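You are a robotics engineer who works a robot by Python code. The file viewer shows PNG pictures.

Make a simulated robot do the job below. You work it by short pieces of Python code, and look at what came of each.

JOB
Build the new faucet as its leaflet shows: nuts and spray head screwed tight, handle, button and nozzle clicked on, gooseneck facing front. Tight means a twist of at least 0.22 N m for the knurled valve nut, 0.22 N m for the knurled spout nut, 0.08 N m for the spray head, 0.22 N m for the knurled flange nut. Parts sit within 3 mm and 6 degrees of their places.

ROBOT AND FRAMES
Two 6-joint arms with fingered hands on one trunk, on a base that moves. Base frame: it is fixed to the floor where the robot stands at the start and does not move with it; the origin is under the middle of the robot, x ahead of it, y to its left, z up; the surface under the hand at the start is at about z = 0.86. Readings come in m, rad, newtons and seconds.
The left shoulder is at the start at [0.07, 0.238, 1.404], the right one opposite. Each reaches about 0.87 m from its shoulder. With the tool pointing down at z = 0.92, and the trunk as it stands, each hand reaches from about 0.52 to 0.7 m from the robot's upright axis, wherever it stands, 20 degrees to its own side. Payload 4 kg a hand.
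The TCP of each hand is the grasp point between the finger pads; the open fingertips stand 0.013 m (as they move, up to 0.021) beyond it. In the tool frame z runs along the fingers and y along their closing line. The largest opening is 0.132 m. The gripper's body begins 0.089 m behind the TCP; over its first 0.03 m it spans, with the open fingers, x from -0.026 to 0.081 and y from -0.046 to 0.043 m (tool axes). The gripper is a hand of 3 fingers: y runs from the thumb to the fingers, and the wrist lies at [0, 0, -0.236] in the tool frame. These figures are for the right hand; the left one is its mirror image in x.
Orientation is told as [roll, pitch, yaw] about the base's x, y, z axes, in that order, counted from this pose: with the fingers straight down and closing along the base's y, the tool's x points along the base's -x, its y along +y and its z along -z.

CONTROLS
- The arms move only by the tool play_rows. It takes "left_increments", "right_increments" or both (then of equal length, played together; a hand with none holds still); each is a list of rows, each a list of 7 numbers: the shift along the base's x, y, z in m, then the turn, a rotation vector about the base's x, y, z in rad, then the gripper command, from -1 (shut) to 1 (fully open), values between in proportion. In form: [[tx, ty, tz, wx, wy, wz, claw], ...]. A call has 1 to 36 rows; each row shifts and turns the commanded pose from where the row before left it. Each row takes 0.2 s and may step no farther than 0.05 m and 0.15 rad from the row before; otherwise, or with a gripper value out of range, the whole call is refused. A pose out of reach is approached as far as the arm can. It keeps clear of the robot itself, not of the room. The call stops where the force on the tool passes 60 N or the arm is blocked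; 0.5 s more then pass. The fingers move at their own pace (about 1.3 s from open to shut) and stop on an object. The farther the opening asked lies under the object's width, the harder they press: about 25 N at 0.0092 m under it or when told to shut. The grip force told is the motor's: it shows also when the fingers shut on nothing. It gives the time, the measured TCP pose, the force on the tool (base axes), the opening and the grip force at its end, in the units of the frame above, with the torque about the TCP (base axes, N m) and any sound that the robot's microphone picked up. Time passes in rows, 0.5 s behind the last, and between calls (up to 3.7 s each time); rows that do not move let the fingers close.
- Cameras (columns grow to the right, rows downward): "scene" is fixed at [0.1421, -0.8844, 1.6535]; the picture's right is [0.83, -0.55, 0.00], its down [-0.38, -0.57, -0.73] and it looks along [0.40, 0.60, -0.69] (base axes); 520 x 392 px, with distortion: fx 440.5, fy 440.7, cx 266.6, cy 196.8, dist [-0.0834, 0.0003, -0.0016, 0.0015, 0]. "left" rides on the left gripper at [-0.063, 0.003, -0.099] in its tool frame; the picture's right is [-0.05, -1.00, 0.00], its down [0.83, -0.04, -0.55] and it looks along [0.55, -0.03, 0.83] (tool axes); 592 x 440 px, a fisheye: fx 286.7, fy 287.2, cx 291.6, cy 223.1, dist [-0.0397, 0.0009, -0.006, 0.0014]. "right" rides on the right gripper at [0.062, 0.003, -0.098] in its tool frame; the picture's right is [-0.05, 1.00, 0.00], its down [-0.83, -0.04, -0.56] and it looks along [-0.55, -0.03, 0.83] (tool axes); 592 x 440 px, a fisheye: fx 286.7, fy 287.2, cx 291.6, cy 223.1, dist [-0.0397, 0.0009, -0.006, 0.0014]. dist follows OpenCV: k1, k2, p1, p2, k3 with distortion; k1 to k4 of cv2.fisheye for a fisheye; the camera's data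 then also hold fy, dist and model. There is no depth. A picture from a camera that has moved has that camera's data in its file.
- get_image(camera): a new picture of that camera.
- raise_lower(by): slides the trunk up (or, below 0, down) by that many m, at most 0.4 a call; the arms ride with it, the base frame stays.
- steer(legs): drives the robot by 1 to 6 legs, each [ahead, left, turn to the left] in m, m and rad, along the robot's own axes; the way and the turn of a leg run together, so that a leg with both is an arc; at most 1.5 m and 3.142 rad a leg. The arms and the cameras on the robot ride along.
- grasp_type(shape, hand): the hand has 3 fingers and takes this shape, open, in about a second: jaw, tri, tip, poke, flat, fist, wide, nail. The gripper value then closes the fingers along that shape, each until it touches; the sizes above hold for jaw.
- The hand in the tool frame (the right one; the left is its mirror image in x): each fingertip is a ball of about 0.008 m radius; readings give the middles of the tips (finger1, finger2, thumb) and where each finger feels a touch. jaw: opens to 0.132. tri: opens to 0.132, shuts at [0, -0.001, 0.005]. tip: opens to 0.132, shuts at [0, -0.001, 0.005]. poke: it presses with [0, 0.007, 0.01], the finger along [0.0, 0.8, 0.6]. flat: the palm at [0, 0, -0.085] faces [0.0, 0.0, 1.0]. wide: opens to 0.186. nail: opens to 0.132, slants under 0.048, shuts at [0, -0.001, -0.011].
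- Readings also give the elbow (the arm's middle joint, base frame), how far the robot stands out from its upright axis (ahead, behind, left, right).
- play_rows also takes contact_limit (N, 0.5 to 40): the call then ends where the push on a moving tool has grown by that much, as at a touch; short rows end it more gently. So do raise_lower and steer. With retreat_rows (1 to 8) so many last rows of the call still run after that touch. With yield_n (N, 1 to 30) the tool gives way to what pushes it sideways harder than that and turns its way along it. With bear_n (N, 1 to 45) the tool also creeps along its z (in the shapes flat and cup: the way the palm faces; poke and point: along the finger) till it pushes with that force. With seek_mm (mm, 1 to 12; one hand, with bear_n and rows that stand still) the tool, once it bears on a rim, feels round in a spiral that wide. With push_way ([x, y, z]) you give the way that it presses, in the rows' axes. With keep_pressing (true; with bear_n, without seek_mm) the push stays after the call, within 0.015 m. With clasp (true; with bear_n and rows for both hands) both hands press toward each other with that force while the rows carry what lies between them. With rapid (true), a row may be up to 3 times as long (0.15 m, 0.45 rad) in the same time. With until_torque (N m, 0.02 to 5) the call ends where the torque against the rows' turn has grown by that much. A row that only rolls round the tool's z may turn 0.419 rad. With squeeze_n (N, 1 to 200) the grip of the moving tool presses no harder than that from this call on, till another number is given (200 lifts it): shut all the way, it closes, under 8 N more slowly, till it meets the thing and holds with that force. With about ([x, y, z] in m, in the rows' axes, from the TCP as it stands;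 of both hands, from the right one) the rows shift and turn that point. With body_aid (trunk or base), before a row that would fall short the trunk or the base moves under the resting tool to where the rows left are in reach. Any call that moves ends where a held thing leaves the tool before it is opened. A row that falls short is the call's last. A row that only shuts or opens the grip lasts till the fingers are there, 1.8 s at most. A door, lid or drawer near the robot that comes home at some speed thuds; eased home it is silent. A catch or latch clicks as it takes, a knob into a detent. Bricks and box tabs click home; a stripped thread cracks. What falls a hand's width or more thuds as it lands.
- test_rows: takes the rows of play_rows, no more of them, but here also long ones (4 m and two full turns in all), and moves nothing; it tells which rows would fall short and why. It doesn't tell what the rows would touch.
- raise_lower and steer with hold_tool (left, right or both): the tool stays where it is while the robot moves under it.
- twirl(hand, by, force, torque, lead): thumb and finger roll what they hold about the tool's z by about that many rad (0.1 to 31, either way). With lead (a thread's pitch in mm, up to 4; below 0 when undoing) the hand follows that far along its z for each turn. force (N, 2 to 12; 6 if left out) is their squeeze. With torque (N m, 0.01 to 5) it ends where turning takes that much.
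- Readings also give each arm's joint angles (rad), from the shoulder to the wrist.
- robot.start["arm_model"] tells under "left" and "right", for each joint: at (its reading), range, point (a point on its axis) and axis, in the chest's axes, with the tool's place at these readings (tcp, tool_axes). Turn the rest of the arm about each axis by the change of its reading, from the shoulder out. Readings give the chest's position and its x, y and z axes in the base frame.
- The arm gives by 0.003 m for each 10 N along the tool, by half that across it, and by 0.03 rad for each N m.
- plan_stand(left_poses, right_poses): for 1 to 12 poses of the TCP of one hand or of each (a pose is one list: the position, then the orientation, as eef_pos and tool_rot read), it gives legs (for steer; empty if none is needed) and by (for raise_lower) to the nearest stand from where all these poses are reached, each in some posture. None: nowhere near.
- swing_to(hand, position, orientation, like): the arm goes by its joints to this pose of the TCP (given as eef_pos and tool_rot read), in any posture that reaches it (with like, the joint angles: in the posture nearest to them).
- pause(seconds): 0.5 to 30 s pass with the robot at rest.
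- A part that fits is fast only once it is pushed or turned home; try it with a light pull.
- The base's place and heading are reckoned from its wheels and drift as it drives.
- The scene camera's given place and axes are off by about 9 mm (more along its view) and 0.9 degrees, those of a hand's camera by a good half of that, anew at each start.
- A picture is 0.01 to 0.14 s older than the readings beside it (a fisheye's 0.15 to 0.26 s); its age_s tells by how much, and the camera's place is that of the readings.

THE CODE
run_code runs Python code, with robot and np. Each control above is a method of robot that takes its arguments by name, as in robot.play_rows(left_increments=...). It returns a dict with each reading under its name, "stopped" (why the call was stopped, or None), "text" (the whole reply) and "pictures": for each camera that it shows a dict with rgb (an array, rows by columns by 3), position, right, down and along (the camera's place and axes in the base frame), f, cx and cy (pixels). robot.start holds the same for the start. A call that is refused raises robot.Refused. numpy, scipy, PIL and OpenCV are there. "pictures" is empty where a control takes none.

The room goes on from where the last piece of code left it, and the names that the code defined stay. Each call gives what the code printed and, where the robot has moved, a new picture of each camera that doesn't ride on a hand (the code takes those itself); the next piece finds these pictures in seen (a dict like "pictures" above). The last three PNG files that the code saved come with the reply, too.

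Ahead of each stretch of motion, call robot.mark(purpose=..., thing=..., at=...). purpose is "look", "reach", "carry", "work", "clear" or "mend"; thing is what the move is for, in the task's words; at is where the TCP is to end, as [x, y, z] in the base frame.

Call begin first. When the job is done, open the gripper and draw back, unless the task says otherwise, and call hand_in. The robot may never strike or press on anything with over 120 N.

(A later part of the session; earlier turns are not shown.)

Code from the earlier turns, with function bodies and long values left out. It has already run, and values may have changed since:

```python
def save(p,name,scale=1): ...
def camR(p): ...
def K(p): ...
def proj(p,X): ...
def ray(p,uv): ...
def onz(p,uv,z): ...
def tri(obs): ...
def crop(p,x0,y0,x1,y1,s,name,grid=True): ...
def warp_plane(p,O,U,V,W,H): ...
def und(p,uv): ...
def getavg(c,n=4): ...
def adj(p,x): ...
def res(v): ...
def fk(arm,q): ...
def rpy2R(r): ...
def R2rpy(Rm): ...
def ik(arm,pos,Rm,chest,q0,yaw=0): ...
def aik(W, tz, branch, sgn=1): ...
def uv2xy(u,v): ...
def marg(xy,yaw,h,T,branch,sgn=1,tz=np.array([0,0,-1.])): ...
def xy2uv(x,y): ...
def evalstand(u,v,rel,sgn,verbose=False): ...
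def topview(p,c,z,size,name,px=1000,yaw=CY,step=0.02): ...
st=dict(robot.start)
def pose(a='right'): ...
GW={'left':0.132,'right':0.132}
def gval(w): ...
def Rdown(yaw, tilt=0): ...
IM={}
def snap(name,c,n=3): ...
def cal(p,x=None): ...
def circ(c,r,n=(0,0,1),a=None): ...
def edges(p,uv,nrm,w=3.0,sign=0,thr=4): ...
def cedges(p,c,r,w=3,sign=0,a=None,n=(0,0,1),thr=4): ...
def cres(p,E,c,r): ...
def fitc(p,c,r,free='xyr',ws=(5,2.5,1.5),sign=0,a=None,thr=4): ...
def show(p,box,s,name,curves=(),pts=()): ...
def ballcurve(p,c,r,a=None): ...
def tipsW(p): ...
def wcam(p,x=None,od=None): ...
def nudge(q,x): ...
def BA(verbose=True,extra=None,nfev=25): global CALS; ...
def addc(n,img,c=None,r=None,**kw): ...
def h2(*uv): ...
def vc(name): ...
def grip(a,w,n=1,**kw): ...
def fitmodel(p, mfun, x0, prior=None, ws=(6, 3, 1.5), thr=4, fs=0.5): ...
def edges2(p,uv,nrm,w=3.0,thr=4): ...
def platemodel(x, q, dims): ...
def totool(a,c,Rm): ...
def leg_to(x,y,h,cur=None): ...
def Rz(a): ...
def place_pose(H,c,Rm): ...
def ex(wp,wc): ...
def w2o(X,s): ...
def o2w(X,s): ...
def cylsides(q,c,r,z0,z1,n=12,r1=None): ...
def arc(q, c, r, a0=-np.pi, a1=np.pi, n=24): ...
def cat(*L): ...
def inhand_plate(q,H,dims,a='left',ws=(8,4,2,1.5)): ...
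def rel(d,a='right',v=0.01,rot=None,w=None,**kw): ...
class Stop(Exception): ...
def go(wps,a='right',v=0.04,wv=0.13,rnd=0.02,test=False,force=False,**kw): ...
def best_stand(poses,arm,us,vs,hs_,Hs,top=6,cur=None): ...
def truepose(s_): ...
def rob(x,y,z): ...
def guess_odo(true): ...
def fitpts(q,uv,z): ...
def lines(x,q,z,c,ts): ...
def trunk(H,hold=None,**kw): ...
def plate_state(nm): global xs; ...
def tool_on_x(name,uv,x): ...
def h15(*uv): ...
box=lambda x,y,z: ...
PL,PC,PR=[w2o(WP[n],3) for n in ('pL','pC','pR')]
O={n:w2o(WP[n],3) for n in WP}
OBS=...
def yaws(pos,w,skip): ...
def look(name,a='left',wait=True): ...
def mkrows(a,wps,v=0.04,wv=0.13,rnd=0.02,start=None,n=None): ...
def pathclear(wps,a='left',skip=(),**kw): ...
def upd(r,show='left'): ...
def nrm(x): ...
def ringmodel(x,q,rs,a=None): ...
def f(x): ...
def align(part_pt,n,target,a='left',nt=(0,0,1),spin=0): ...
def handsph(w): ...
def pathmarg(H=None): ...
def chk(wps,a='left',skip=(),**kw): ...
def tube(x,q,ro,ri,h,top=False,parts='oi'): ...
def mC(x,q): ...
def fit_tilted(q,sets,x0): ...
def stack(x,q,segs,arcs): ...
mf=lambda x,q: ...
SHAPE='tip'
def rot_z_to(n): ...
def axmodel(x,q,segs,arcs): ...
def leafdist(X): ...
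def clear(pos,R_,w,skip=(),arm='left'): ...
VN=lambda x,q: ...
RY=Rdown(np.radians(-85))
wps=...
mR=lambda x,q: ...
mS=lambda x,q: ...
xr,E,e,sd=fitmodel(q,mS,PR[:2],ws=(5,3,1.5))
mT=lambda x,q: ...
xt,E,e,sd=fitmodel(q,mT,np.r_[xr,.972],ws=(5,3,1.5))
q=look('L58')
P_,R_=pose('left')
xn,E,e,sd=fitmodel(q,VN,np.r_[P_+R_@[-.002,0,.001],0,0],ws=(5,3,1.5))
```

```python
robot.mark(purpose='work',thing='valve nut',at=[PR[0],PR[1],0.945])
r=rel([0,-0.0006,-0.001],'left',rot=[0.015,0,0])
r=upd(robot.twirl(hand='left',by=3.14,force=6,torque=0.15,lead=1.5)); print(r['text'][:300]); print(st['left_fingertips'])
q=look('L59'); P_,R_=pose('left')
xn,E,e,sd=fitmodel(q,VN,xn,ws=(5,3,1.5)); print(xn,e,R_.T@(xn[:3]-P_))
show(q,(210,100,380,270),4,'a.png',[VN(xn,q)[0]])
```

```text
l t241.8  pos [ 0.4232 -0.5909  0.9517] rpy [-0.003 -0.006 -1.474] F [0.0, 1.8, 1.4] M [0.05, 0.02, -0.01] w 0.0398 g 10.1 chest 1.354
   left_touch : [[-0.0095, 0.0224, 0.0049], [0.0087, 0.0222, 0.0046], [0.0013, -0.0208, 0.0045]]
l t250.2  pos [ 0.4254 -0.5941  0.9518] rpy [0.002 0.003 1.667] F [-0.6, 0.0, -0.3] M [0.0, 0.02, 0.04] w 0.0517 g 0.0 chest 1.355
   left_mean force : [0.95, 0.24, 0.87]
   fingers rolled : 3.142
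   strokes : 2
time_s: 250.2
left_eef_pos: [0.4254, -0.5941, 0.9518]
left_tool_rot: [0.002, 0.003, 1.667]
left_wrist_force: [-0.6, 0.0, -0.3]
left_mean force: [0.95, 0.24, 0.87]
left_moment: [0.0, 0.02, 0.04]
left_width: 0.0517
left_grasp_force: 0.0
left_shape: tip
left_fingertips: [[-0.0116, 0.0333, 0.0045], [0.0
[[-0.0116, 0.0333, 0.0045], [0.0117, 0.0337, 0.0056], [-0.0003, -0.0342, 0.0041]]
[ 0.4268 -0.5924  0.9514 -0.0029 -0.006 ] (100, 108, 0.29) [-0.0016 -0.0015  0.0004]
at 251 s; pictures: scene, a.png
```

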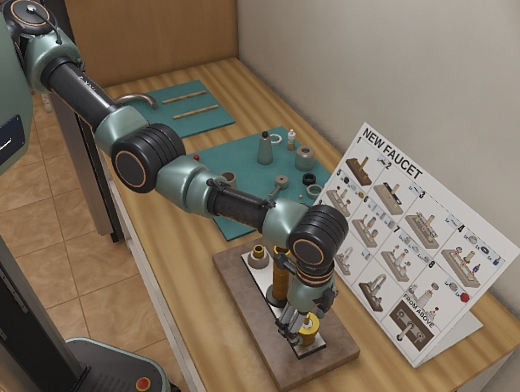

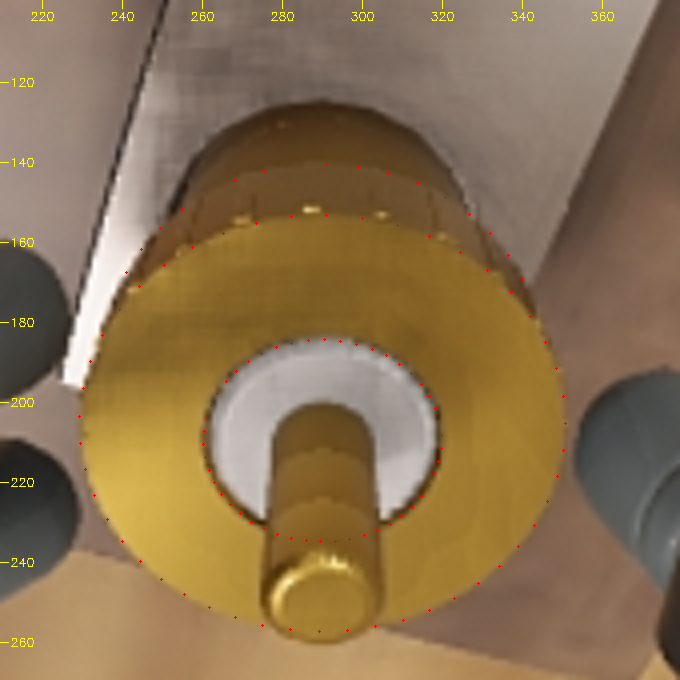

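```python
print(st['left_joint angles'],st["left joints allow a turn about the tool's z of"],clear(*pose('left'),0.052,['pR']))
def nutdepth(name,x0,ro=.0237,ri=.0115):
    q=cal(IM[name]); xn,E,e,sd=fitmodel(q,lambda x,q:ringmodel(np.r_[x,0,0],q,[ro,ri]),x0[:3],ws=(5,3,1.5))
    xt,E,e2,sd=fitmodel(q,lambda x,q:arc(q,[xn[0],xn[1],x[0]],.0048,2,4.3),[.9745],ws=(5,3,1.5))
    print(name,xn,e,'stem above nut %.1f mm'%((xt[0]-xn[2])*1e3),e2); return xn
nutdepth('L58',[.4254,-.5921,.9525]); nutdepth('L59',xn);
```

```text
[0.967, -0.269, 0.0, 0.632, -0.148, -1.609, -1.902] [4.189, -1.745] (0.012, 'pC')
L58 [ 0.4253 -0.5921  0.9525] (66, 70, 0.31) stem above nut 21.9 mm (14, 18, 0.34)
L59 [ 0.4269 -0.5925  0.9513] (57, 68, 0.27) stem above nut 23.4 mm (22, 22, 0.32)
at 251 s; pictures: none, as the robot has not moved
```

```python
def rollrows(ang,w,dz=0,step=0.40,a='left'):
    n=max(1,int(np.ceil(abs(ang)/step))); ax=pose(a)[1][:,2]*0+np.array([0,0,-1.])
    return [[0,0,float(dz/n),*map(float,ax*ang/n),gval(w)]]*n
def play(rows,a='left',**kw):
    return upd(robot.play_rows(**{a+'_increments':rows},**kw),a)
def yaw(a='left'): return st[a+'_tool_rot'][2]
def stroke(back,fwd,wopen,pitch,dz0=0,sq=8,tq=0.12,step=0.3):
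    if back: play(([[0,0,0,0,0,0,gval(wopen)]]*2 if st['left_grasp_force']>1 else [])+rollrows(-back,wopen,dz0))
    grip('left',0.0,squeeze_n=sq)
    q0=st['left_joint angles'][6]
    r=play(rollrows(fwd,0.0,-pitch*fwd/2/np.pi,step),until_torque=tq); GW['left']=0
    print('   turned %.2f'%(q0-st['left_joint angles'][6])); return r
r=stroke(4.45,4.2,0.056,0.0025,dz0=-0.0025)
q=look('L60'); P_,R_=pose('left'); xn=nutdepth('L60',xn-[0,0,.0015,0,0][:len(xn)]); print(R_.T@(xn[:3]-P_))
crop(q,210,100,380,290,3.5,'a.png')
```

```text
l t253.5  pos [ 0.4267 -0.5939  0.9484] rpy [ 0.005  0.009 -0.166] F [0.0, 0.1, 0.2] M [-0.03, 0.04, 0.04] w 0.055 g 0.0 chest 1.355
l t254.9  pos [ 0.427  -0.5939  0.9483] rpy [ 0.008  0.008 -0.17 ] F [0.1, 0.6, -0.1] M [0.03, 0.01, -0.08] w 0.0408 g 8.3 chest 1.355
   left_mean force : [-0.18, 0.26, 0.22]
   left_touch : [[-0.0073, 0.0225, 0.0054], [0.0096, 0.0223, 0.0047], [-0.0012, -0.0209, 0.004]]
l t258.4  pos [ 0.4276 -0.5918  0.9457] rpy [0.    0.005 1.911] F [0.5, 6.4, 0.2] M [0.06, -0.02, 0.04] w 0.0396 g 7.9 chest 1.355
   left_touch : [[-0.0084, 0.0234, 0.0051], [0.0087, 0.0217, 0.0049], [-0.0004, -0.0221, 0.0034]]
   turned 4.21
L60 [ 0.4265 -0.5925  0.9494] (44, 63, 0.35) stem above nut 24.6 mm (22, 24, 0.27)
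[ 0.0003  0.0014 -0.0038]
at 259 s; pictures: scene, a.png
```

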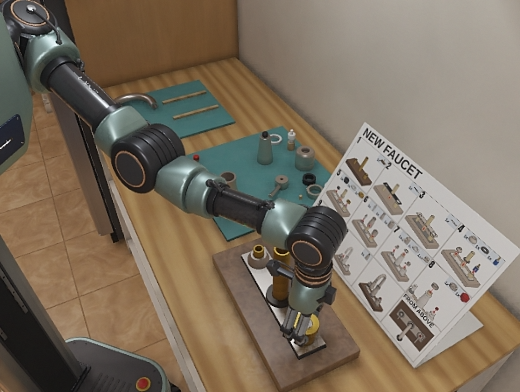

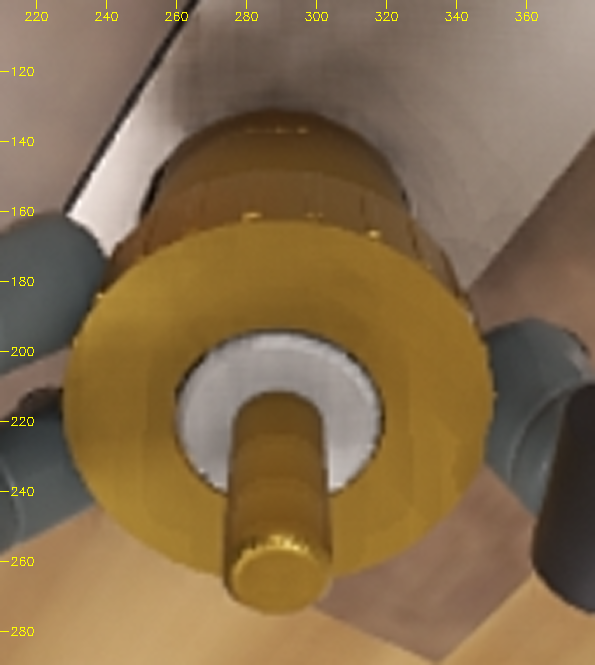

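```python
def stroke(back,fwd,wopen,pitch,d0=(0,0,0),sq=8,tq=0.12,step=0.3):
    if back:
        rr=[list(x) for x in rollrows(-back,wopen)]
        for x in rr: x[:3]=[float(t)/len(rr) for t in d0]
        robot.play_rows(left_increments=([[0,0,0,0,0,0,gval(wopen)]]*2 if st['left_grasp_force']>1 else [])+rr)
    grip('left',0.0,squeeze_n=sq)
    q0=st['left_joint angles'][6]
    r=play(rollrows(fwd,0.0,-pitch*fwd/2/np.pi,step),until_torque=tq); GW['left']=0
    stroke.turned=q0-st['left_joint angles'][6]; print('   turned %.2f'%stroke.turned); return r
for i in range(3):
    r=stroke(4.2,4.2,0.056,0.002,d0=(0,0.0006 if i==0 else 0,0))
    q=look('L61',wait=False); xn=nutdepth('L61',xn-[0,0,.0013])
    if r['stopped']: break
crop(q,210,100,380,290,3.5,'a.png')
```

```text
l t265.3  pos [ 0.4272 -0.595   0.9466] rpy [ 0.     0.013 -0.166] F [-0.1, 0.7, -0.2] M [0.0, -0.03, -0.03] w 0.0407 g 8.3 chest 1.354
   left_mean force : [-0.05, 0.15, 0.09]
   left_touch : [[-0.0082, 0.0227, 0.0049], [0.0094, 0.0222, 0.0045], [-0.0011, -0.0216, 0.0044]]
l t268.7  pos [ 0.4272 -0.5907  0.9453] rpy [-0.002  0.003  1.92 ] F [-2.1, 2.8, 0.8] M [0.03, 0.04, 0.0] w 0.0402 g 7.6 chest 1.354
   left_touch : [[-0.0079, 0.0219, 0.0053], [0.0092, 0.021, 0.0057], [-0.0008, -0.0232, 0.0041]]
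   turned 4.20
L61 [ 0.4246 -0.5936  0.9486] (50, 56, 0.31) stem above nut 25.7 mm (18, 19, 0.31)
l t274.0  pos [ 0.4275 -0.5938  0.9449] rpy [ 0.006  0.011 -0.165] F [1.3, -0.8, -0.7] M [-0.04, -0.02, -0.03] w 0.0397 g 6.5 chest 1.355
   left_mean force : [0.36, 0.25, 0.0]
   left_touch : [[-0.0078, 0.0226, 0.0061], [0.0084, 0.0228, 0.0054], [-0.0007, -0.0219, 0.0037]]
l t277.6  pos [ 0.4261 -0.5918  0.9437] rpy [0.    0.005 1.913] F [-1.7, 5.0, 0.6] M [-0.01, 0.03, 0.04] w 0.0393 g 7.8 chest 1.356
   left_touch : [[-0.0084, 0.0217, 0.0049], [0.0087, 0.0224, 0.0044], [-0.0007, -0.0219, 0.0037]]
   turned 4.21
L61 [ 0.4258 -0.5931  0.948 ] (58, 62, 0.34) stem above nut 26.7 mm (21, 22, 0.36)
l t283.8  pos [ 0.4279 -0.5935  0.9437] rpy [ 0.003  0.007 -0.166] F [0.2, 0.1, -0.5] M [0.03, 0.0, -0.04] w 0.04 g 7.7 chest 1.355
   left_mean force : [0.2, 0.12, 0.2]
   left_touch : [[-0.0079, 0.0234, 0.004], [0.0094, 0.0225, 0.0054], [-0.0009, -0.0219, 0.0035]]
l t287.4 STOP stopped in row 15 (left hand): the torque grew by the amount asked; the commanded pose is now the measured one pos [ 0.427  -0.5922  0.9432] rpy [-0.005  0.007  2.161] F [0.9, 0.0, 0.7] M [0.02, 0.0, -0.19] w 0.0389 g 7.9 chest 1.355
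   left_touch : [[-0.009, 0.022, 0.0064], [0.0075, 0.0225, 0.005], [-0.0005, -0.0227, 0.004]]
   turned 3.96
L61 [ 0.4262 -0.5943  0.9461] (42, 46, 0.31) stem above nut 25.8 mm (12, 14, 0.29)
at 287 s; pictures: scene, a.png
```

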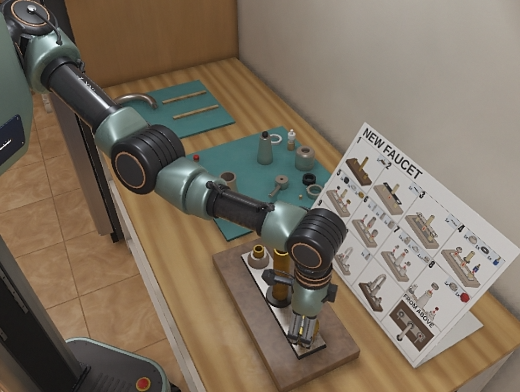

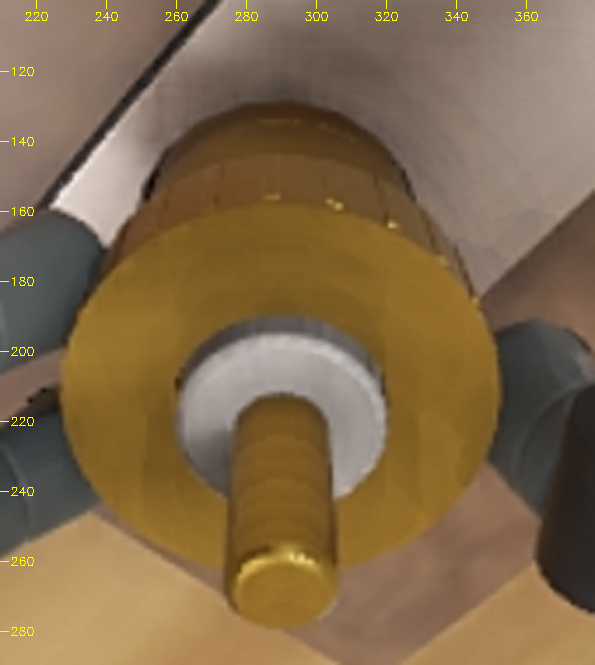

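```python
r=stroke(1.3,1.0,0.056,0.0,sq=18,tq=0.30,step=0.035)
def moment(n=3,a='left'):
    return np.mean([robot.pause(seconds=0.5)[a+'_moment'] for i in range(n)],0)
print(moment(2))
```

```text
l t291.5  pos [ 0.4266 -0.5937  0.9427] rpy [-0.004  0.006 -2.816] F [-0.3, 1.3, 0.2] M [-0.01, 0.04, -0.03] w 0.0392 g 17.4 chest 1.355
   left_mean force : [-0.15, 0.01, -0.13]
   left_touch : [[-0.01, 0.021, 0.0059], [0.0097, 0.0204, 0.0061], [-0.0004, -0.024, 0.0035]]
l t293.2 STOP stopped in row 5 (left hand): the torque grew by the amount asked; the commanded pose is now the measured one pos [ 0.4284 -0.5927  0.9432] rpy [-0.003  0.012 -2.952] F [2.3, 1.3, -0.4] M [0.0, -0.04, 0.26] w 0.038 g 18.0 chest 1.354
   left_touch : [[-0.0106, 0.0213, 0.0053], [0.01, 0.0196, 0.0053], [-0.0012, -0.0242, 0.0041]]
   turned 0.14
[ 0.015 -0.02   0.24 ]
at 294 s; pictures: scene
```

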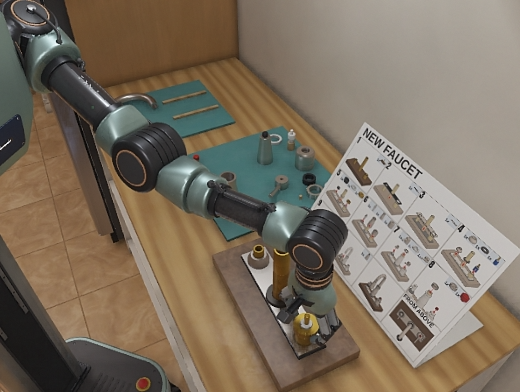

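```python
r=play(rollrows(0.06,0.0,0,0.021)+[[0,0,0,0,0,0,-1]]); print(moment(2))
```

```text
l t295.1  pos [ 0.4288 -0.5927  0.9433] rpy [-0.004  0.012 -3.012] F [2.5, 0.5, 0.2] M [-0.02, -0.02, 0.37] w 0.0381 g 18.1 chest 1.354
   left_touch : [[-0.0111, 0.0204, 0.0048], [0.0084, 0.0189, 0.005], [-0.0011, -0.0229, 0.0037]]
[0.005 0.    0.33 ]
at 296 s; pictures: scene
```

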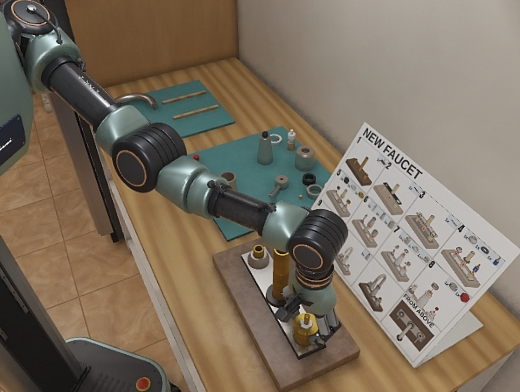

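```python
P_,R_=pose('left')
robot.mark(purpose='clear',thing='valve nut',at=list(P_+[0,0,0.13]))
r=grip('left',0.054)
trunk(1.48)
OBS['pR'].append(np.r_[PR[:2],.024,.948])
OBS['wA']=[np.r_[O['wA'][:2],.023,.877]];OBS['wB']=[np.r_[O['wB'][:2],.023,.877]]
g=O['fnut']; print(g,{y:clear(np.r_[g[:2],.885],Rdown(np.radians(y)),.044,['fnut']) for y in range(-250,1,15)})
```

```text
l t297.3  pos [ 0.428  -0.5939  0.943 ] rpy [-0.003  0.012 -3.021] F [-0.5, -0.8, 0.9] M [0.04, 0.02, -0.03] w 0.0543 g 0.0 chest 1.355
   left_mean force : [1.03, 0.34, -0.95]
l t299.5  pos [ 0.4276 -0.5946  1.0683] rpy [-0.003  0.014 -3.019] F [0.2, -0.4, -0.4] M [0.03, 0.0, -0.02] w 0.0543 g 0.2 chest 1.479
[ 0.7477 -0.2248  0.8838] {-250: (-0.005, 'snut'), -235: (-0.008, 'snut'), -220: (-0.009, 'dome'), -205: (-0.009, 'dome'), -190: (-0.008, 'snut'), -175: (-0.008, 'snut'), -160: (-0.007, 'snut'), -145: (0.001, 'snut'), -130: (0.005, 'wB'), -115: (0.007, 'wB'), -100: (0.012, 'wB'), -85: (0.009, 'dome'), -70: (-0.0, 'dome'), -55: (-0.006, 'dome'), -40: (-0.007, 'snut'), -25: (-0.008, 'snut'), -10: (-0.008, 'snut')}
at 299 s; pictures: scene
```

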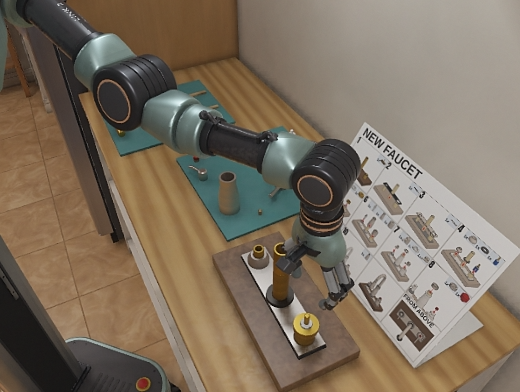

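```python
RY=Rdown(np.radians(-102))
robot.mark(purpose='reach',thing='flange nut',at=[g[0],g[1],0.885])
wps=[([0.47,-0.56,1.095],),([0.55,-0.46,1.095],Rdown(np.radians(-160))),([0.635,-0.30,1.085],Rdown(np.radians(-125)),0.044),([0.70,-0.225,1.085],RY),([g[0],g[1],1.085],)]
chk(wps,rnd=0.02,v=0.04)
r=go(wps,'left',v=0.04,rnd=0.02)
trunk(st['chest position'][2]-0.178)
q=look('L62'); P_,R_=pose('left')
FN=lambda x,q: cat(ringmodel(x,q,[.0181,.0123]),tube(x,q,.0181,.0123,.015))
fn,E,e,sd=fitmodel(q,lambda x,q:FN(np.r_[x,0,0],q),np.r_[g[:2],.884],ws=(6,3,1.5),thr=2); print(fn,e,sd,P_)
show(q,(150,30,430,290),3,'a.png',[FN(np.r_[fn,0,0],q)[0]])
```

```text
clear [38, 37, 42, 61, 85, 106, 110, 96, 83, 77, 74, 81, 97, 91, 83]
reach [15, 28, 43, 38, 30, 23, 18, 16, 18, 23, 30, 39, 48, 55, 39]
l t303.1  pos [ 0.7495 -0.2234  1.0835] rpy [ 0.    -0.003 -1.777] F [0.8, 0.4, -1.1] M [-0.01, -0.02, 0.0] w 0.0435 g 0.1 chest 1.477
l t305.8  pos [ 0.7494 -0.2219  0.9062] rpy [ 0.002 -0.001 -1.777] F [-0.9, -0.1, -0.2] M [-0.02, 0.01, 0.0] w 0.0435 g 0.0 chest 1.304
[ 0.7467 -0.2245  0.8847] (162, 170, 0.27) [0.     0.0001 0.0002] [ 0.7493 -0.2223  0.9063]
at 306 s; pictures: scene, a.png
```

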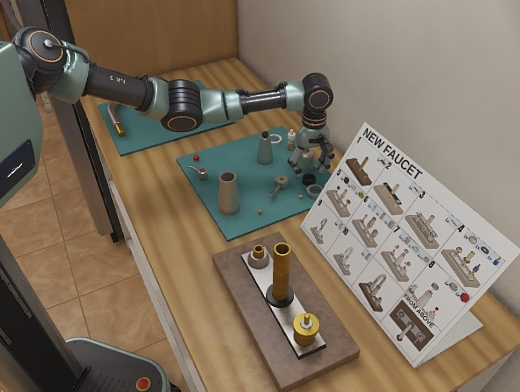

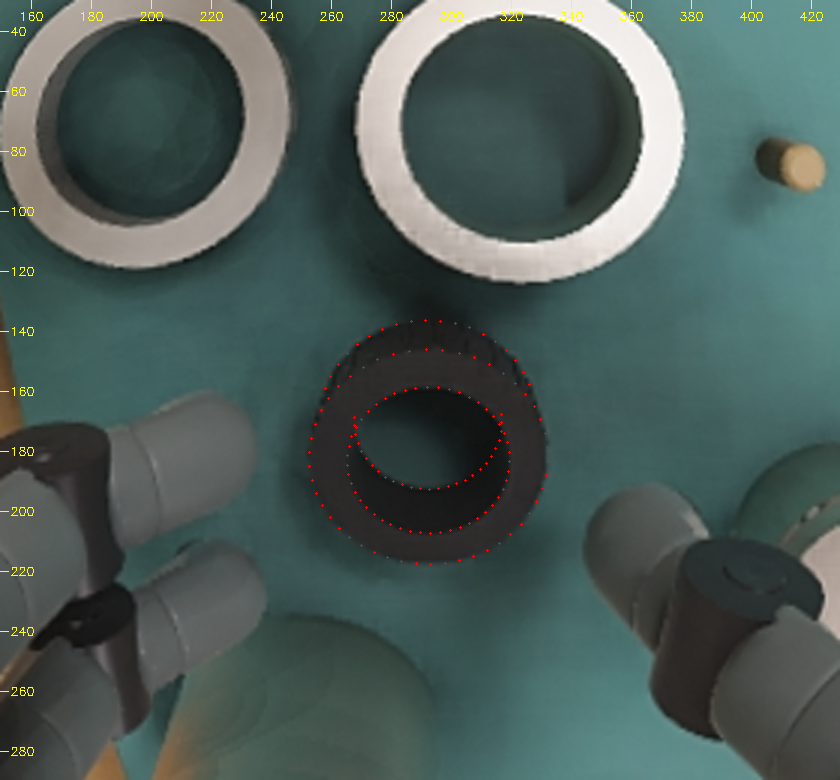

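```python
r=go([([fn[0],fn[1],0.898],)],'left',v=0.008)
r=rel([0,0,-0.0128],'left',v=0.005,contact_limit=2.5)
r=grip('left',0.0,n=2,squeeze_n=8)
robot.mark(purpose='carry',thing='flange nut',at=[PL[0],PL[1],0.95])
OBS.pop('fnut')
trunk(1.47)
RY=Rdown(np.radians(-128)); view=np.r_[PL[:2],0.975]+RY[:,0]*0.008
wps=[([0.66,-0.24,1.04],),([0.53,-0.33,1.025],RY),(view+[0,0,0.03],),(view,)]
chk(wps,rnd=0.02,v=0.04)
r=go(wps,'left',v=0.04,rnd=0.02)
q=look('L63'); P_,R_=pose('left')
xn,E,e,sd=fitmodel(q,FN,np.r_[P_,0,0],ws=(6,3,1.5),thr=3); print(xn,e,sd,R_.T@(xn[:3]-P_))
mL=lambda x,q: cat(arc(q,x,.008,n=40),arc(q,[x[0],x[1],.9255],.017,-1.4,1.4),arc(q,[x[0],x[1],.903],.0237,-1.2,1.2))
xl,E,e,sd=fitmodel(q,mL,PL,ws=(5,3,1.5),prior=lambda x:[(x[2]-PL[2])*1e4]); print(xl,e,sd)
show(q,(210,70,380,270),4,'a.png',[FN(xn,q)[0],mL(xl,q)[0]])
```

```text
l t307.8  pos [ 0.7456 -0.2254  0.8997] rpy [ 0.002 -0.001 -1.777] F [0.5, -0.8, 0.4] M [-0.01, 0.02, 0.02] w 0.0435 g 0.0 chest 1.304
l t308.9  pos [ 0.7457 -0.2262  0.8849] rpy [ 0.    -0.003 -1.778] F [-1.0, 0.7, 0.4] M [-0.04, -0.01, 0.0] w 0.0435 g 0.1 chest 1.304
l t310.4  pos [ 0.7457 -0.2259  0.885 ] rpy [ 0.    -0.002 -1.778] F [-0.4, -0.2, -0.1] M [-0.03, 0.01, 0.04] w 0.0271 g 5.8 chest 1.304
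   left_mean force : [0.14, 0.04, 0.11]
   left_touch : [[-0.0082, 0.0159, 0.0049], [0.0077, 0.0174, 0.0051], [0.0006, -0.0142, 0.0049]]
l t313.0  pos [ 0.7455 -0.2278  1.0495] rpy [ 0.    -0.002 -1.778] F [-0.2, -0.1, -0.5] M [-0.01, -0.02, -0.01] w 0.0277 g 7.2 chest 1.467
   left_touch : [[-0.008, 0.0155, 0.0048], [0.0088, 0.0179, 0.0048], [0.0005, -0.0156, 0.0033]]
clear [72, 91, 94, 94, 102, 104, 102, 74, 54, 34, 18]
reach [50, 63, 54, 45, 36, 27, 21, 20, 24, 39, 50]
l t315.7  pos [ 0.4677 -0.3843  0.9783] rpy [-0.001 -0.002 -2.238] F [0.3, -0.1, -0.3] M [0.01, 0.04, 0.02] w 0.0259 g 8.1 chest 1.467
   left_touch : [[-0.0075, 0.0159, 0.0052], [0.0074, 0.017, 0.0045], [-0.0007, -0.0163, 0.0041]]
[ 0.4698 -0.383   0.9781  0.0192  0.0359] (146, 150, 0.32) [0.0001 0.0001 0.0002 0.0045 0.0046] [0.0028 0.001  0.0005]
[ 0.4623 -0.3909  0.9433] (45, 64, 0.39) [0.0001 0.0001 0.0001]
at 316 s; pictures: scene, a.png
```

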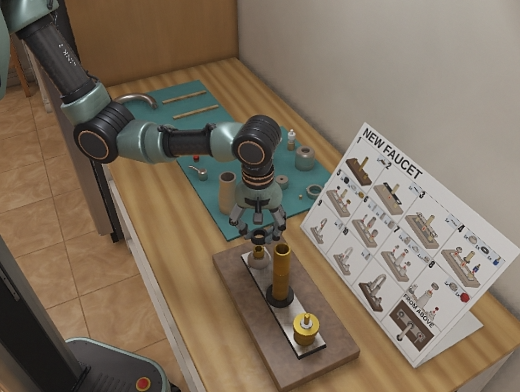

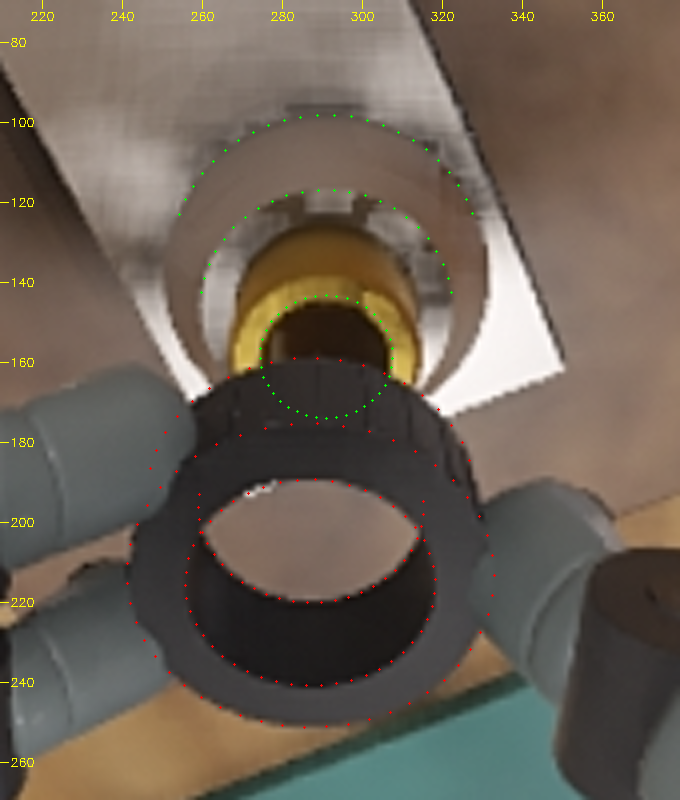

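```python
import inspect
print(pose('left'), GW, SHAPE)
```

```text
(array([ 0.4673, -0.3846,  0.9786]), array([[ 0.6188,  0.7856, -0.002 ],
       [ 0.7856, -0.6188, -0.001 ],
       [-0.002 , -0.001 , -1.    ]])) {'left': 0.0, 'right': 0.132} tip
at 316 s; pictures: none, as the robot has not moved
```

```python
P_,R_=pose('left')
print(xn,xl,q['tool'][0])
robot.mark(purpose='carry',thing='knurled flange nut',at=[0.461,-0.391,0.966])
d=np.array([-0.0065,-0.0068,-0.011])
r=rel(d,'left',v=0.008,rot=np.cross([0.012,0.022,1],[0,0,1]))
q=look('L64')
```

```text
(p, x0, y0, x1, y1, s, name, grid=True)
(p, box, s, name, curves=(), pts=())
(p, name, scale=1)
[ 0.4698 -0.383   0.9781  0.0192  0.0359] [ 0.4623 -0.3909  0.9433] [ 0.4673 -0.3846  0.9786]
l t317.7  pos [ 0.4615 -0.3907  0.9668] rpy [-0.003  0.023 -2.238] F [-0.3, 0.0, 0.0] M [0.0, -0.01, 0.0] w 0.0259 g 7.9 chest 1.467
   left_touch : [[-0.0081, 0.0164, 0.0056], [0.0073, 0.0175, 0.0048], [0.0005, -0.0158, 0.0041]]
at 318 s; pictures: scene
```

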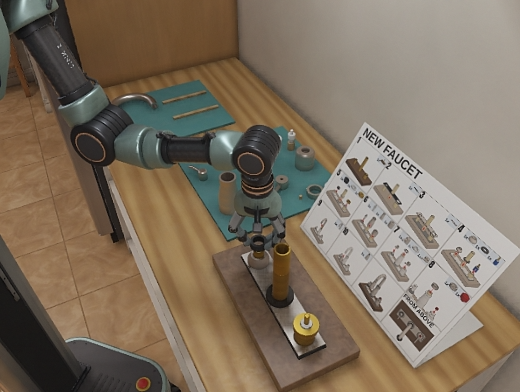

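```python
c=q['tool'][0]+q['tool'][1]@np.array([0.001,0.001,0.0005])
u=proj(q,c); print(u)
show(q,(u[0]-90,u[1]-70,u[0]+90,u[1]+110),5,'a.png',[circ(c,.0181),circ(c,.0123),circ(np.r_[O['pL'][:2],0.9433],.0117),circ(np.r_[O['pL'][:2],0.903],.024)])
crop(q,int(u[0]-90),int(u[1]-70),int(u[0]+90),int(u[1]+110),5,'b.png')
```

```text
[284.6759 218.1026]
at 318 s; pictures: a.png, b.png
```

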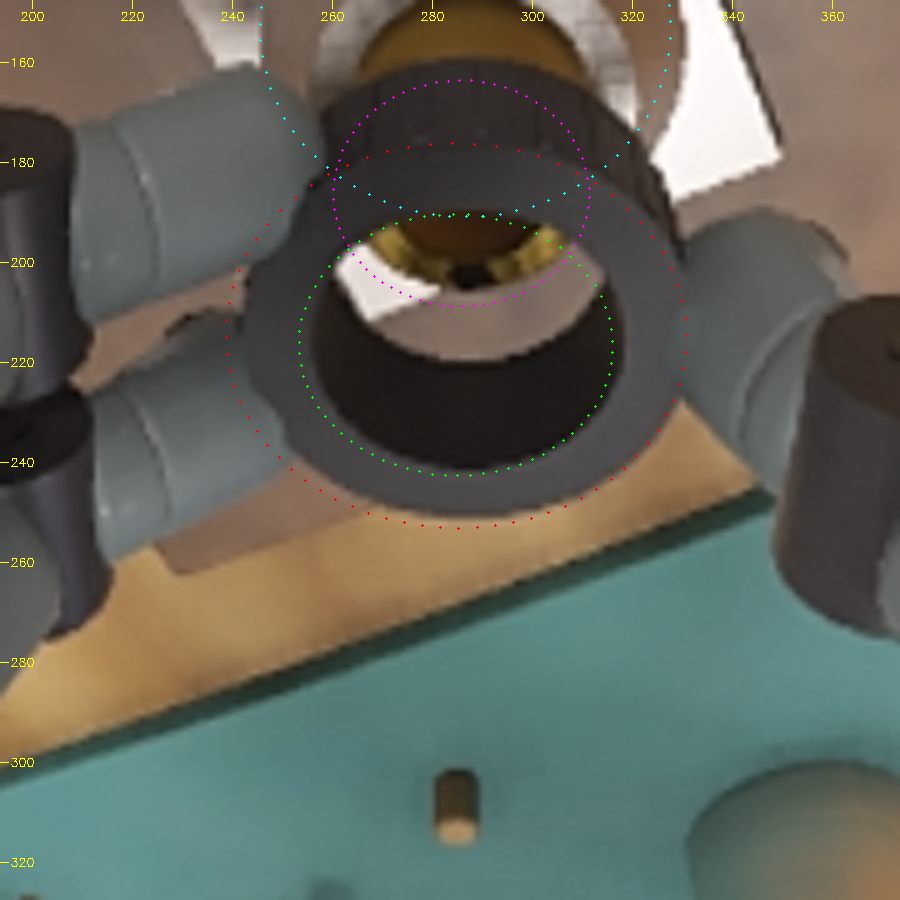

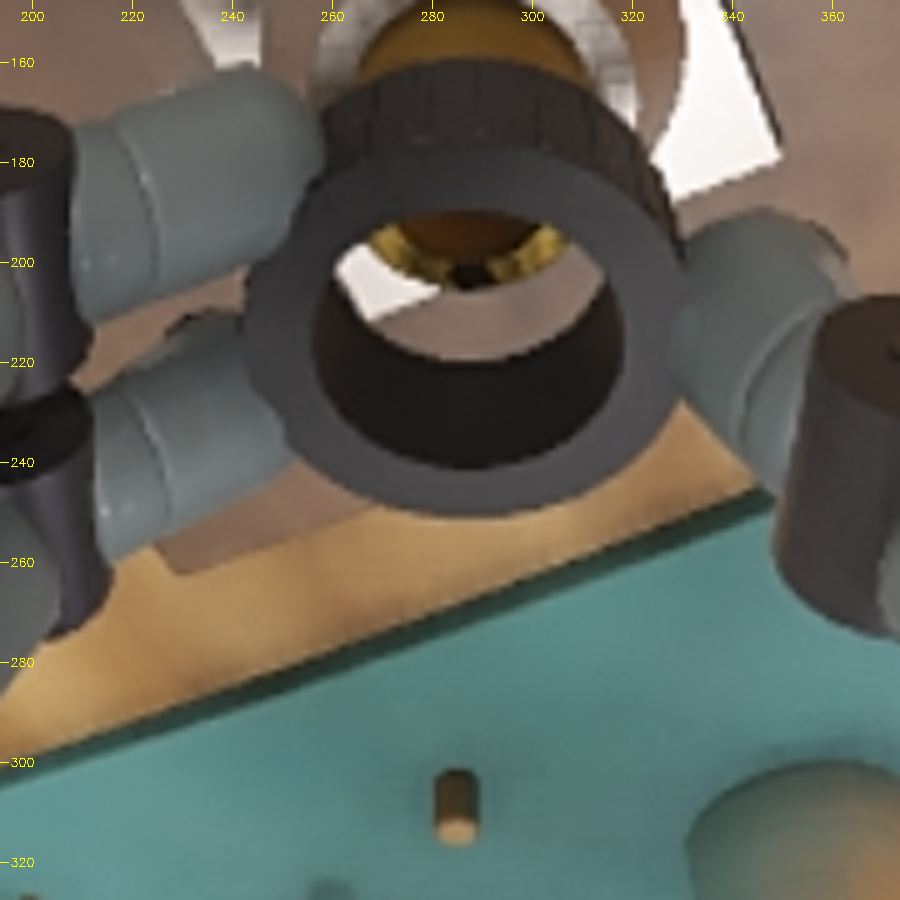

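```python
x0=np.r_[c+q['tool'][1]@np.array([0.0018,0,0.002]),0,0]
xn,E,s,sd=fitmodel(q,FN,x0,prior=lambda y:[y[3]/0.03,y[4]/0.03])
print(xn,s,sd,(xn[:3]-q['tool'][0])@q['tool'][1])
mL2=lambda x,q: cat(arc(q,[x[0],x[1],.9433],.0117,2.3,4.0),arc(q,[x[0],x[1],.9255],.017,-1.4,1.4),arc(q,[x[0],x[1],.903],.0237,-1.2,1.2))
xl,E2,s,sd=fitmodel(q,mL2,O['pL'][:2]); print(xl,s,sd)
show(q,(u[0]-90,u[1]-110,u[0]+90,u[1]+70),5,'a.png',[FN(xn,q)[0],mL2(xl,q)[0]],E+E2)
print(q['tool'][0])
```

```text
[ 0.4621 -0.39    0.9658  0.0112  0.0192] (150, 156, 0.27) [0.0001 0.0001 0.0002 0.0045 0.004 ] [0.0008 0.0001 0.0011]
[ 0.4604 -0.3923] (56, 64, 0.41) [0.0001 0.0001]
[ 0.4615 -0.3906  0.9669]
at 318 s; pictures: a.png
```

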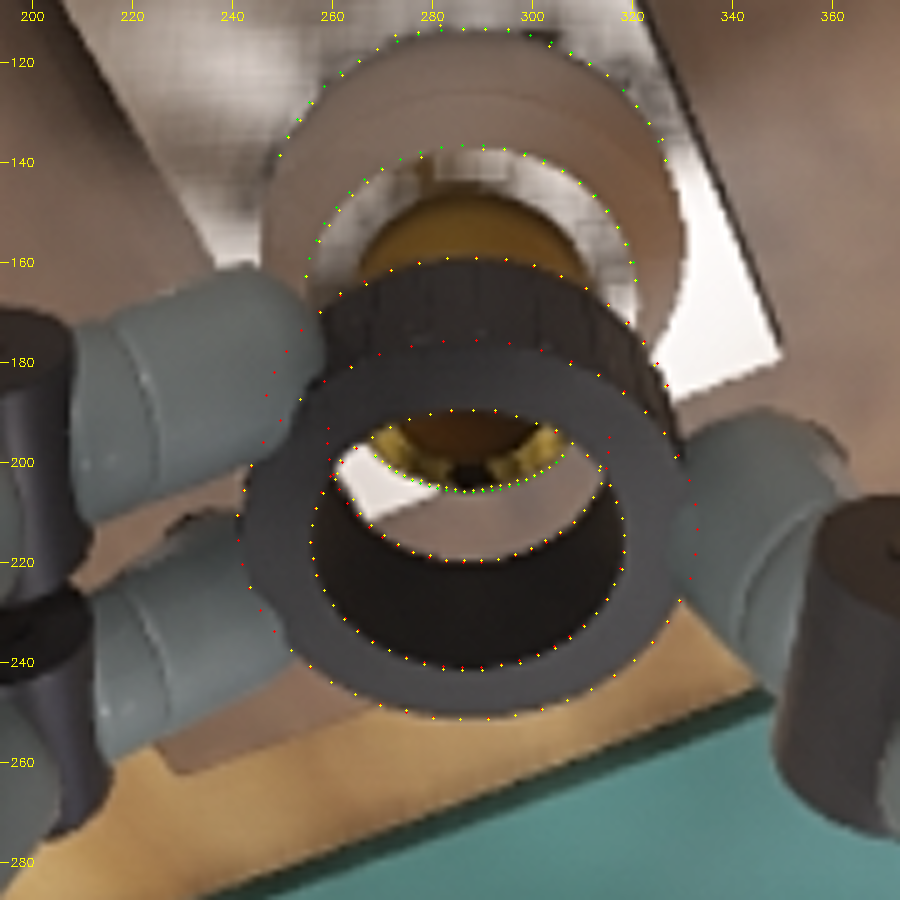

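```python
robot.mark(purpose='carry',thing='knurled flange nut',at=[0.4603,-0.3922,0.95])
g=gval(0.0)
rows=[[-0.0012,-0.0016,-0.004,0,0,0,g]]+[[0,0,-0.002,0,0,0,g]]*12
r=play(rows,contact_limit=2.5)
q=look('L65'); u=proj(q,q['tool'][0])
crop(q,int(u[0]-90),int(u[1]-110),int(u[0]+90),int(u[1]+70),5,'a.png')
```

```text
l t321.1 STOP stopped in row 12 (left hand): the force on the tool changed by as much as was asked; the commanded pose now l pos [ 0.4601 -0.3909  0.9453] rpy [-0.003  0.023 -2.238] F [1.3, 0.1, 0.4] M [0.0, 0.01, -0.01] w 0.0259 g 7.7 chest 1.467
   left_touch : [[-0.0083, 0.0157, 0.005], [0.0078, 0.0181, 0.0045], [0.0005, -0.0148, 0.0039]]
at 322 s; pictures: scene, a.png
```

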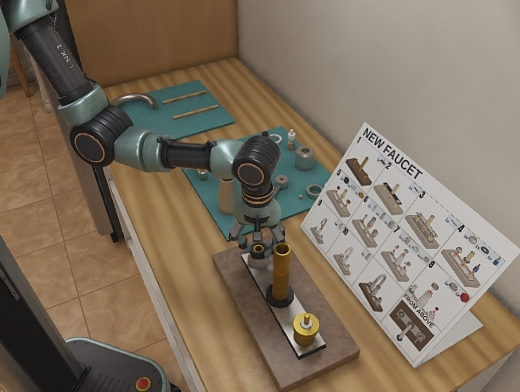

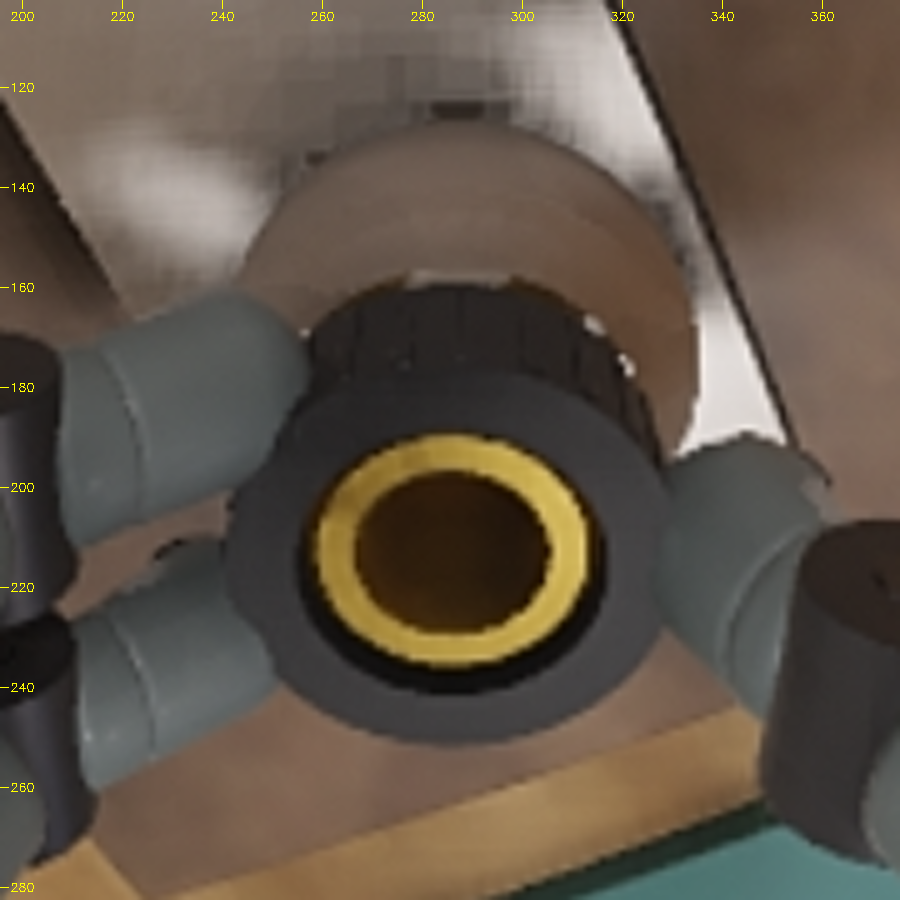

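```python
robot.mark(purpose='work',thing='knurled flange nut',at=[0.4606,-0.391,0.943])
r=play([[0.0005,0,-0.001,0,0,0,g]]+[[0,0,-0.001,0,0,0,g]]*3,contact_limit=3)
print(st['left_joint angles'])
```

```text
l t322.8 STOP stopped in row 3 (left hand): the force on the tool changed by as much as was asked; the commanded pose now li pos [ 0.4604 -0.391   0.9452] rpy [-0.005  0.023 -2.238] F [-0.6, 1.4, 0.0] M [-0.02, -0.01, -0.01] w 0.026 g 7.7 chest 1.467
   left_touch : [[-0.0082, 0.0162, 0.0051], [0.0083, 0.0184, 0.0041], [-0.0001, -0.0155, 0.0046]]
[0.305, -0.035, 0.0, 1.398, -0.054, -1.712, 0.267]
at 323 s; pictures: scene
```

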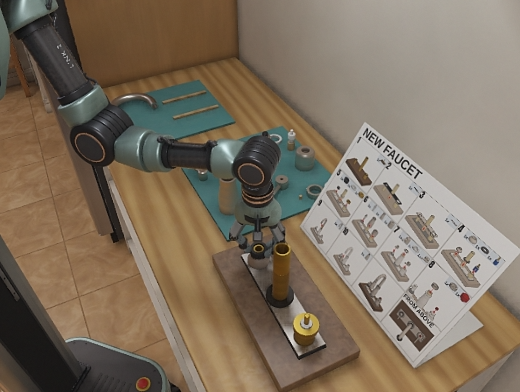

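```python
q0=st['left_joint angles'][6]
r=play(rollrows(3.05,0.0,-0.002*3.05/2/np.pi-0.0003,0.3),until_torque=0.12)
print(q0-st['left_joint angles'][6], st['left_joint angles'])
q=look('L66'); u=proj(q,q['tool'][0])
crop(q,int(u[0]-90),int(u[1]-110),int(u[0]+90),int(u[1]+70),5,'a.png')
print(st['left_wrist_force'],st['left_moment'])
```

```text
l t325.3  pos [ 0.4627 -0.3916  0.9438] rpy [-0.007  0.018  0.992] F [4.0, 1.1, 1.1] M [-0.01, -0.02, 0.04] w 0.026 g 7.8 chest 1.466
   left_touch : [[-0.0077, 0.0161, 0.0049], [0.0081, 0.0163, 0.0044], [0.0005, -0.0154, 0.0041]]
3.053 [0.291, -0.012, 0.0, 1.419, 0.002, -1.695, -2.786]
[3.9, 1.6, 1.5] [-0.02, -0.04, 0.02]
at 326 s; pictures: scene, a.png
```

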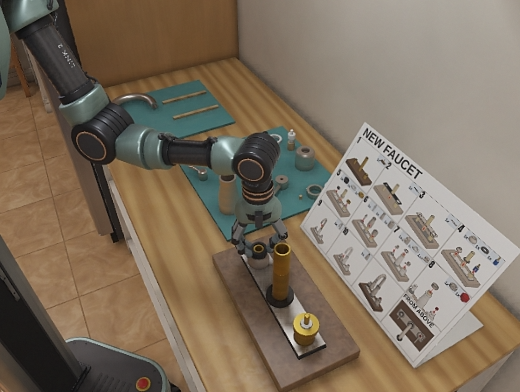

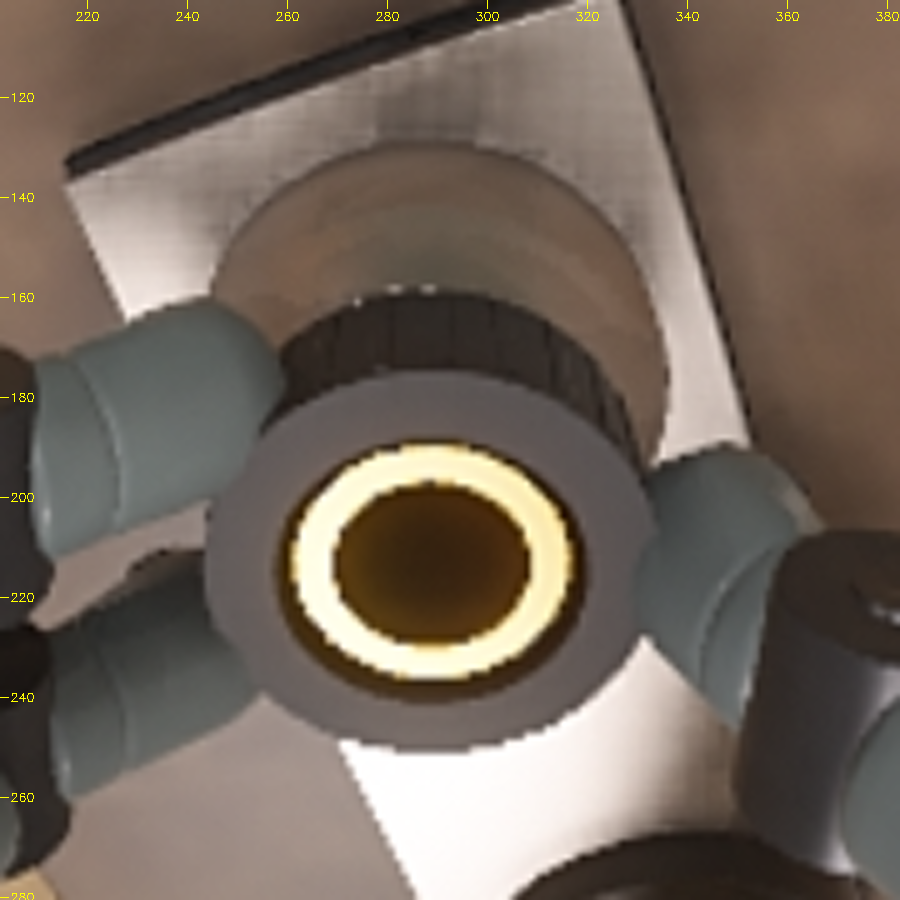

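```python
for i in range(2):
    r=stroke(3.05,3.05,0.036,0.002,d0=(0.0005,0.0002,0) if i==0 else (0,0,0),sq=8,tq=0.12,step=0.3)
    if r['stopped']: break
q=look('L67'); u=proj(q,q['tool'][0])
crop(q,int(u[0]-90),int(u[1]-110),int(u[0]+90),int(u[1]+70),5,'a.png')
```

```text
l t330.6  pos [ 0.4628 -0.3921  0.9442] rpy [-0.008  0.025 -2.241] F [-0.4, 0.6, 1.5] M [-0.01, 0.01, 0.03] w 0.0261 g 8.2 chest 1.467
   left_mean force : [-0.21, 0.15, 0.43]
   left_touch : [[-0.0075, 0.0158, 0.0058], [0.0071, 0.0183, 0.0047], [0.0008, -0.0157, 0.0051]]
l t333.4  pos [ 0.4632 -0.3916  0.9436] rpy [-0.001  0.021  0.991] F [2.6, 1.4, 2.1] M [0.02, -0.01, 0.01] w 0.0255 g 8.2 chest 1.465
   left_touch : [[-0.0086, 0.0154, 0.0048], [0.0067, 0.0167, 0.0054], [0.0007, -0.0163, 0.0053]]
   turned 3.05
l t337.4  pos [ 0.4621 -0.3919  0.9431] rpy [-0.007  0.026 -2.236] F [-1.6, -0.7, 1.2] M [0.01, 0.01, -0.02] w 0.0275 g 5.6 chest 1.466
   left_mean force : [-0.02, 0.08, 0.27]
   left_touch : [[-0.009, 0.0147, 0.0048], [0.0091, 0.0161, 0.0049], [0.0013, -0.0171, 0.004]]
l t340.1  pos [ 0.4622 -0.3912  0.9429] rpy [-0.009  0.022  0.991] F [3.8, 1.1, 2.4] M [-0.02, -0.02, 0.05] w 0.0281 g 7.4 chest 1.467
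   left_touch : [[-0.0092, 0.0158, 0.005], [0.0089, 0.0165, 0.0046], [0.0006, -0.0168, 0.0039]]
   turned 3.06
at 341 s; pictures: scene, a.png
```

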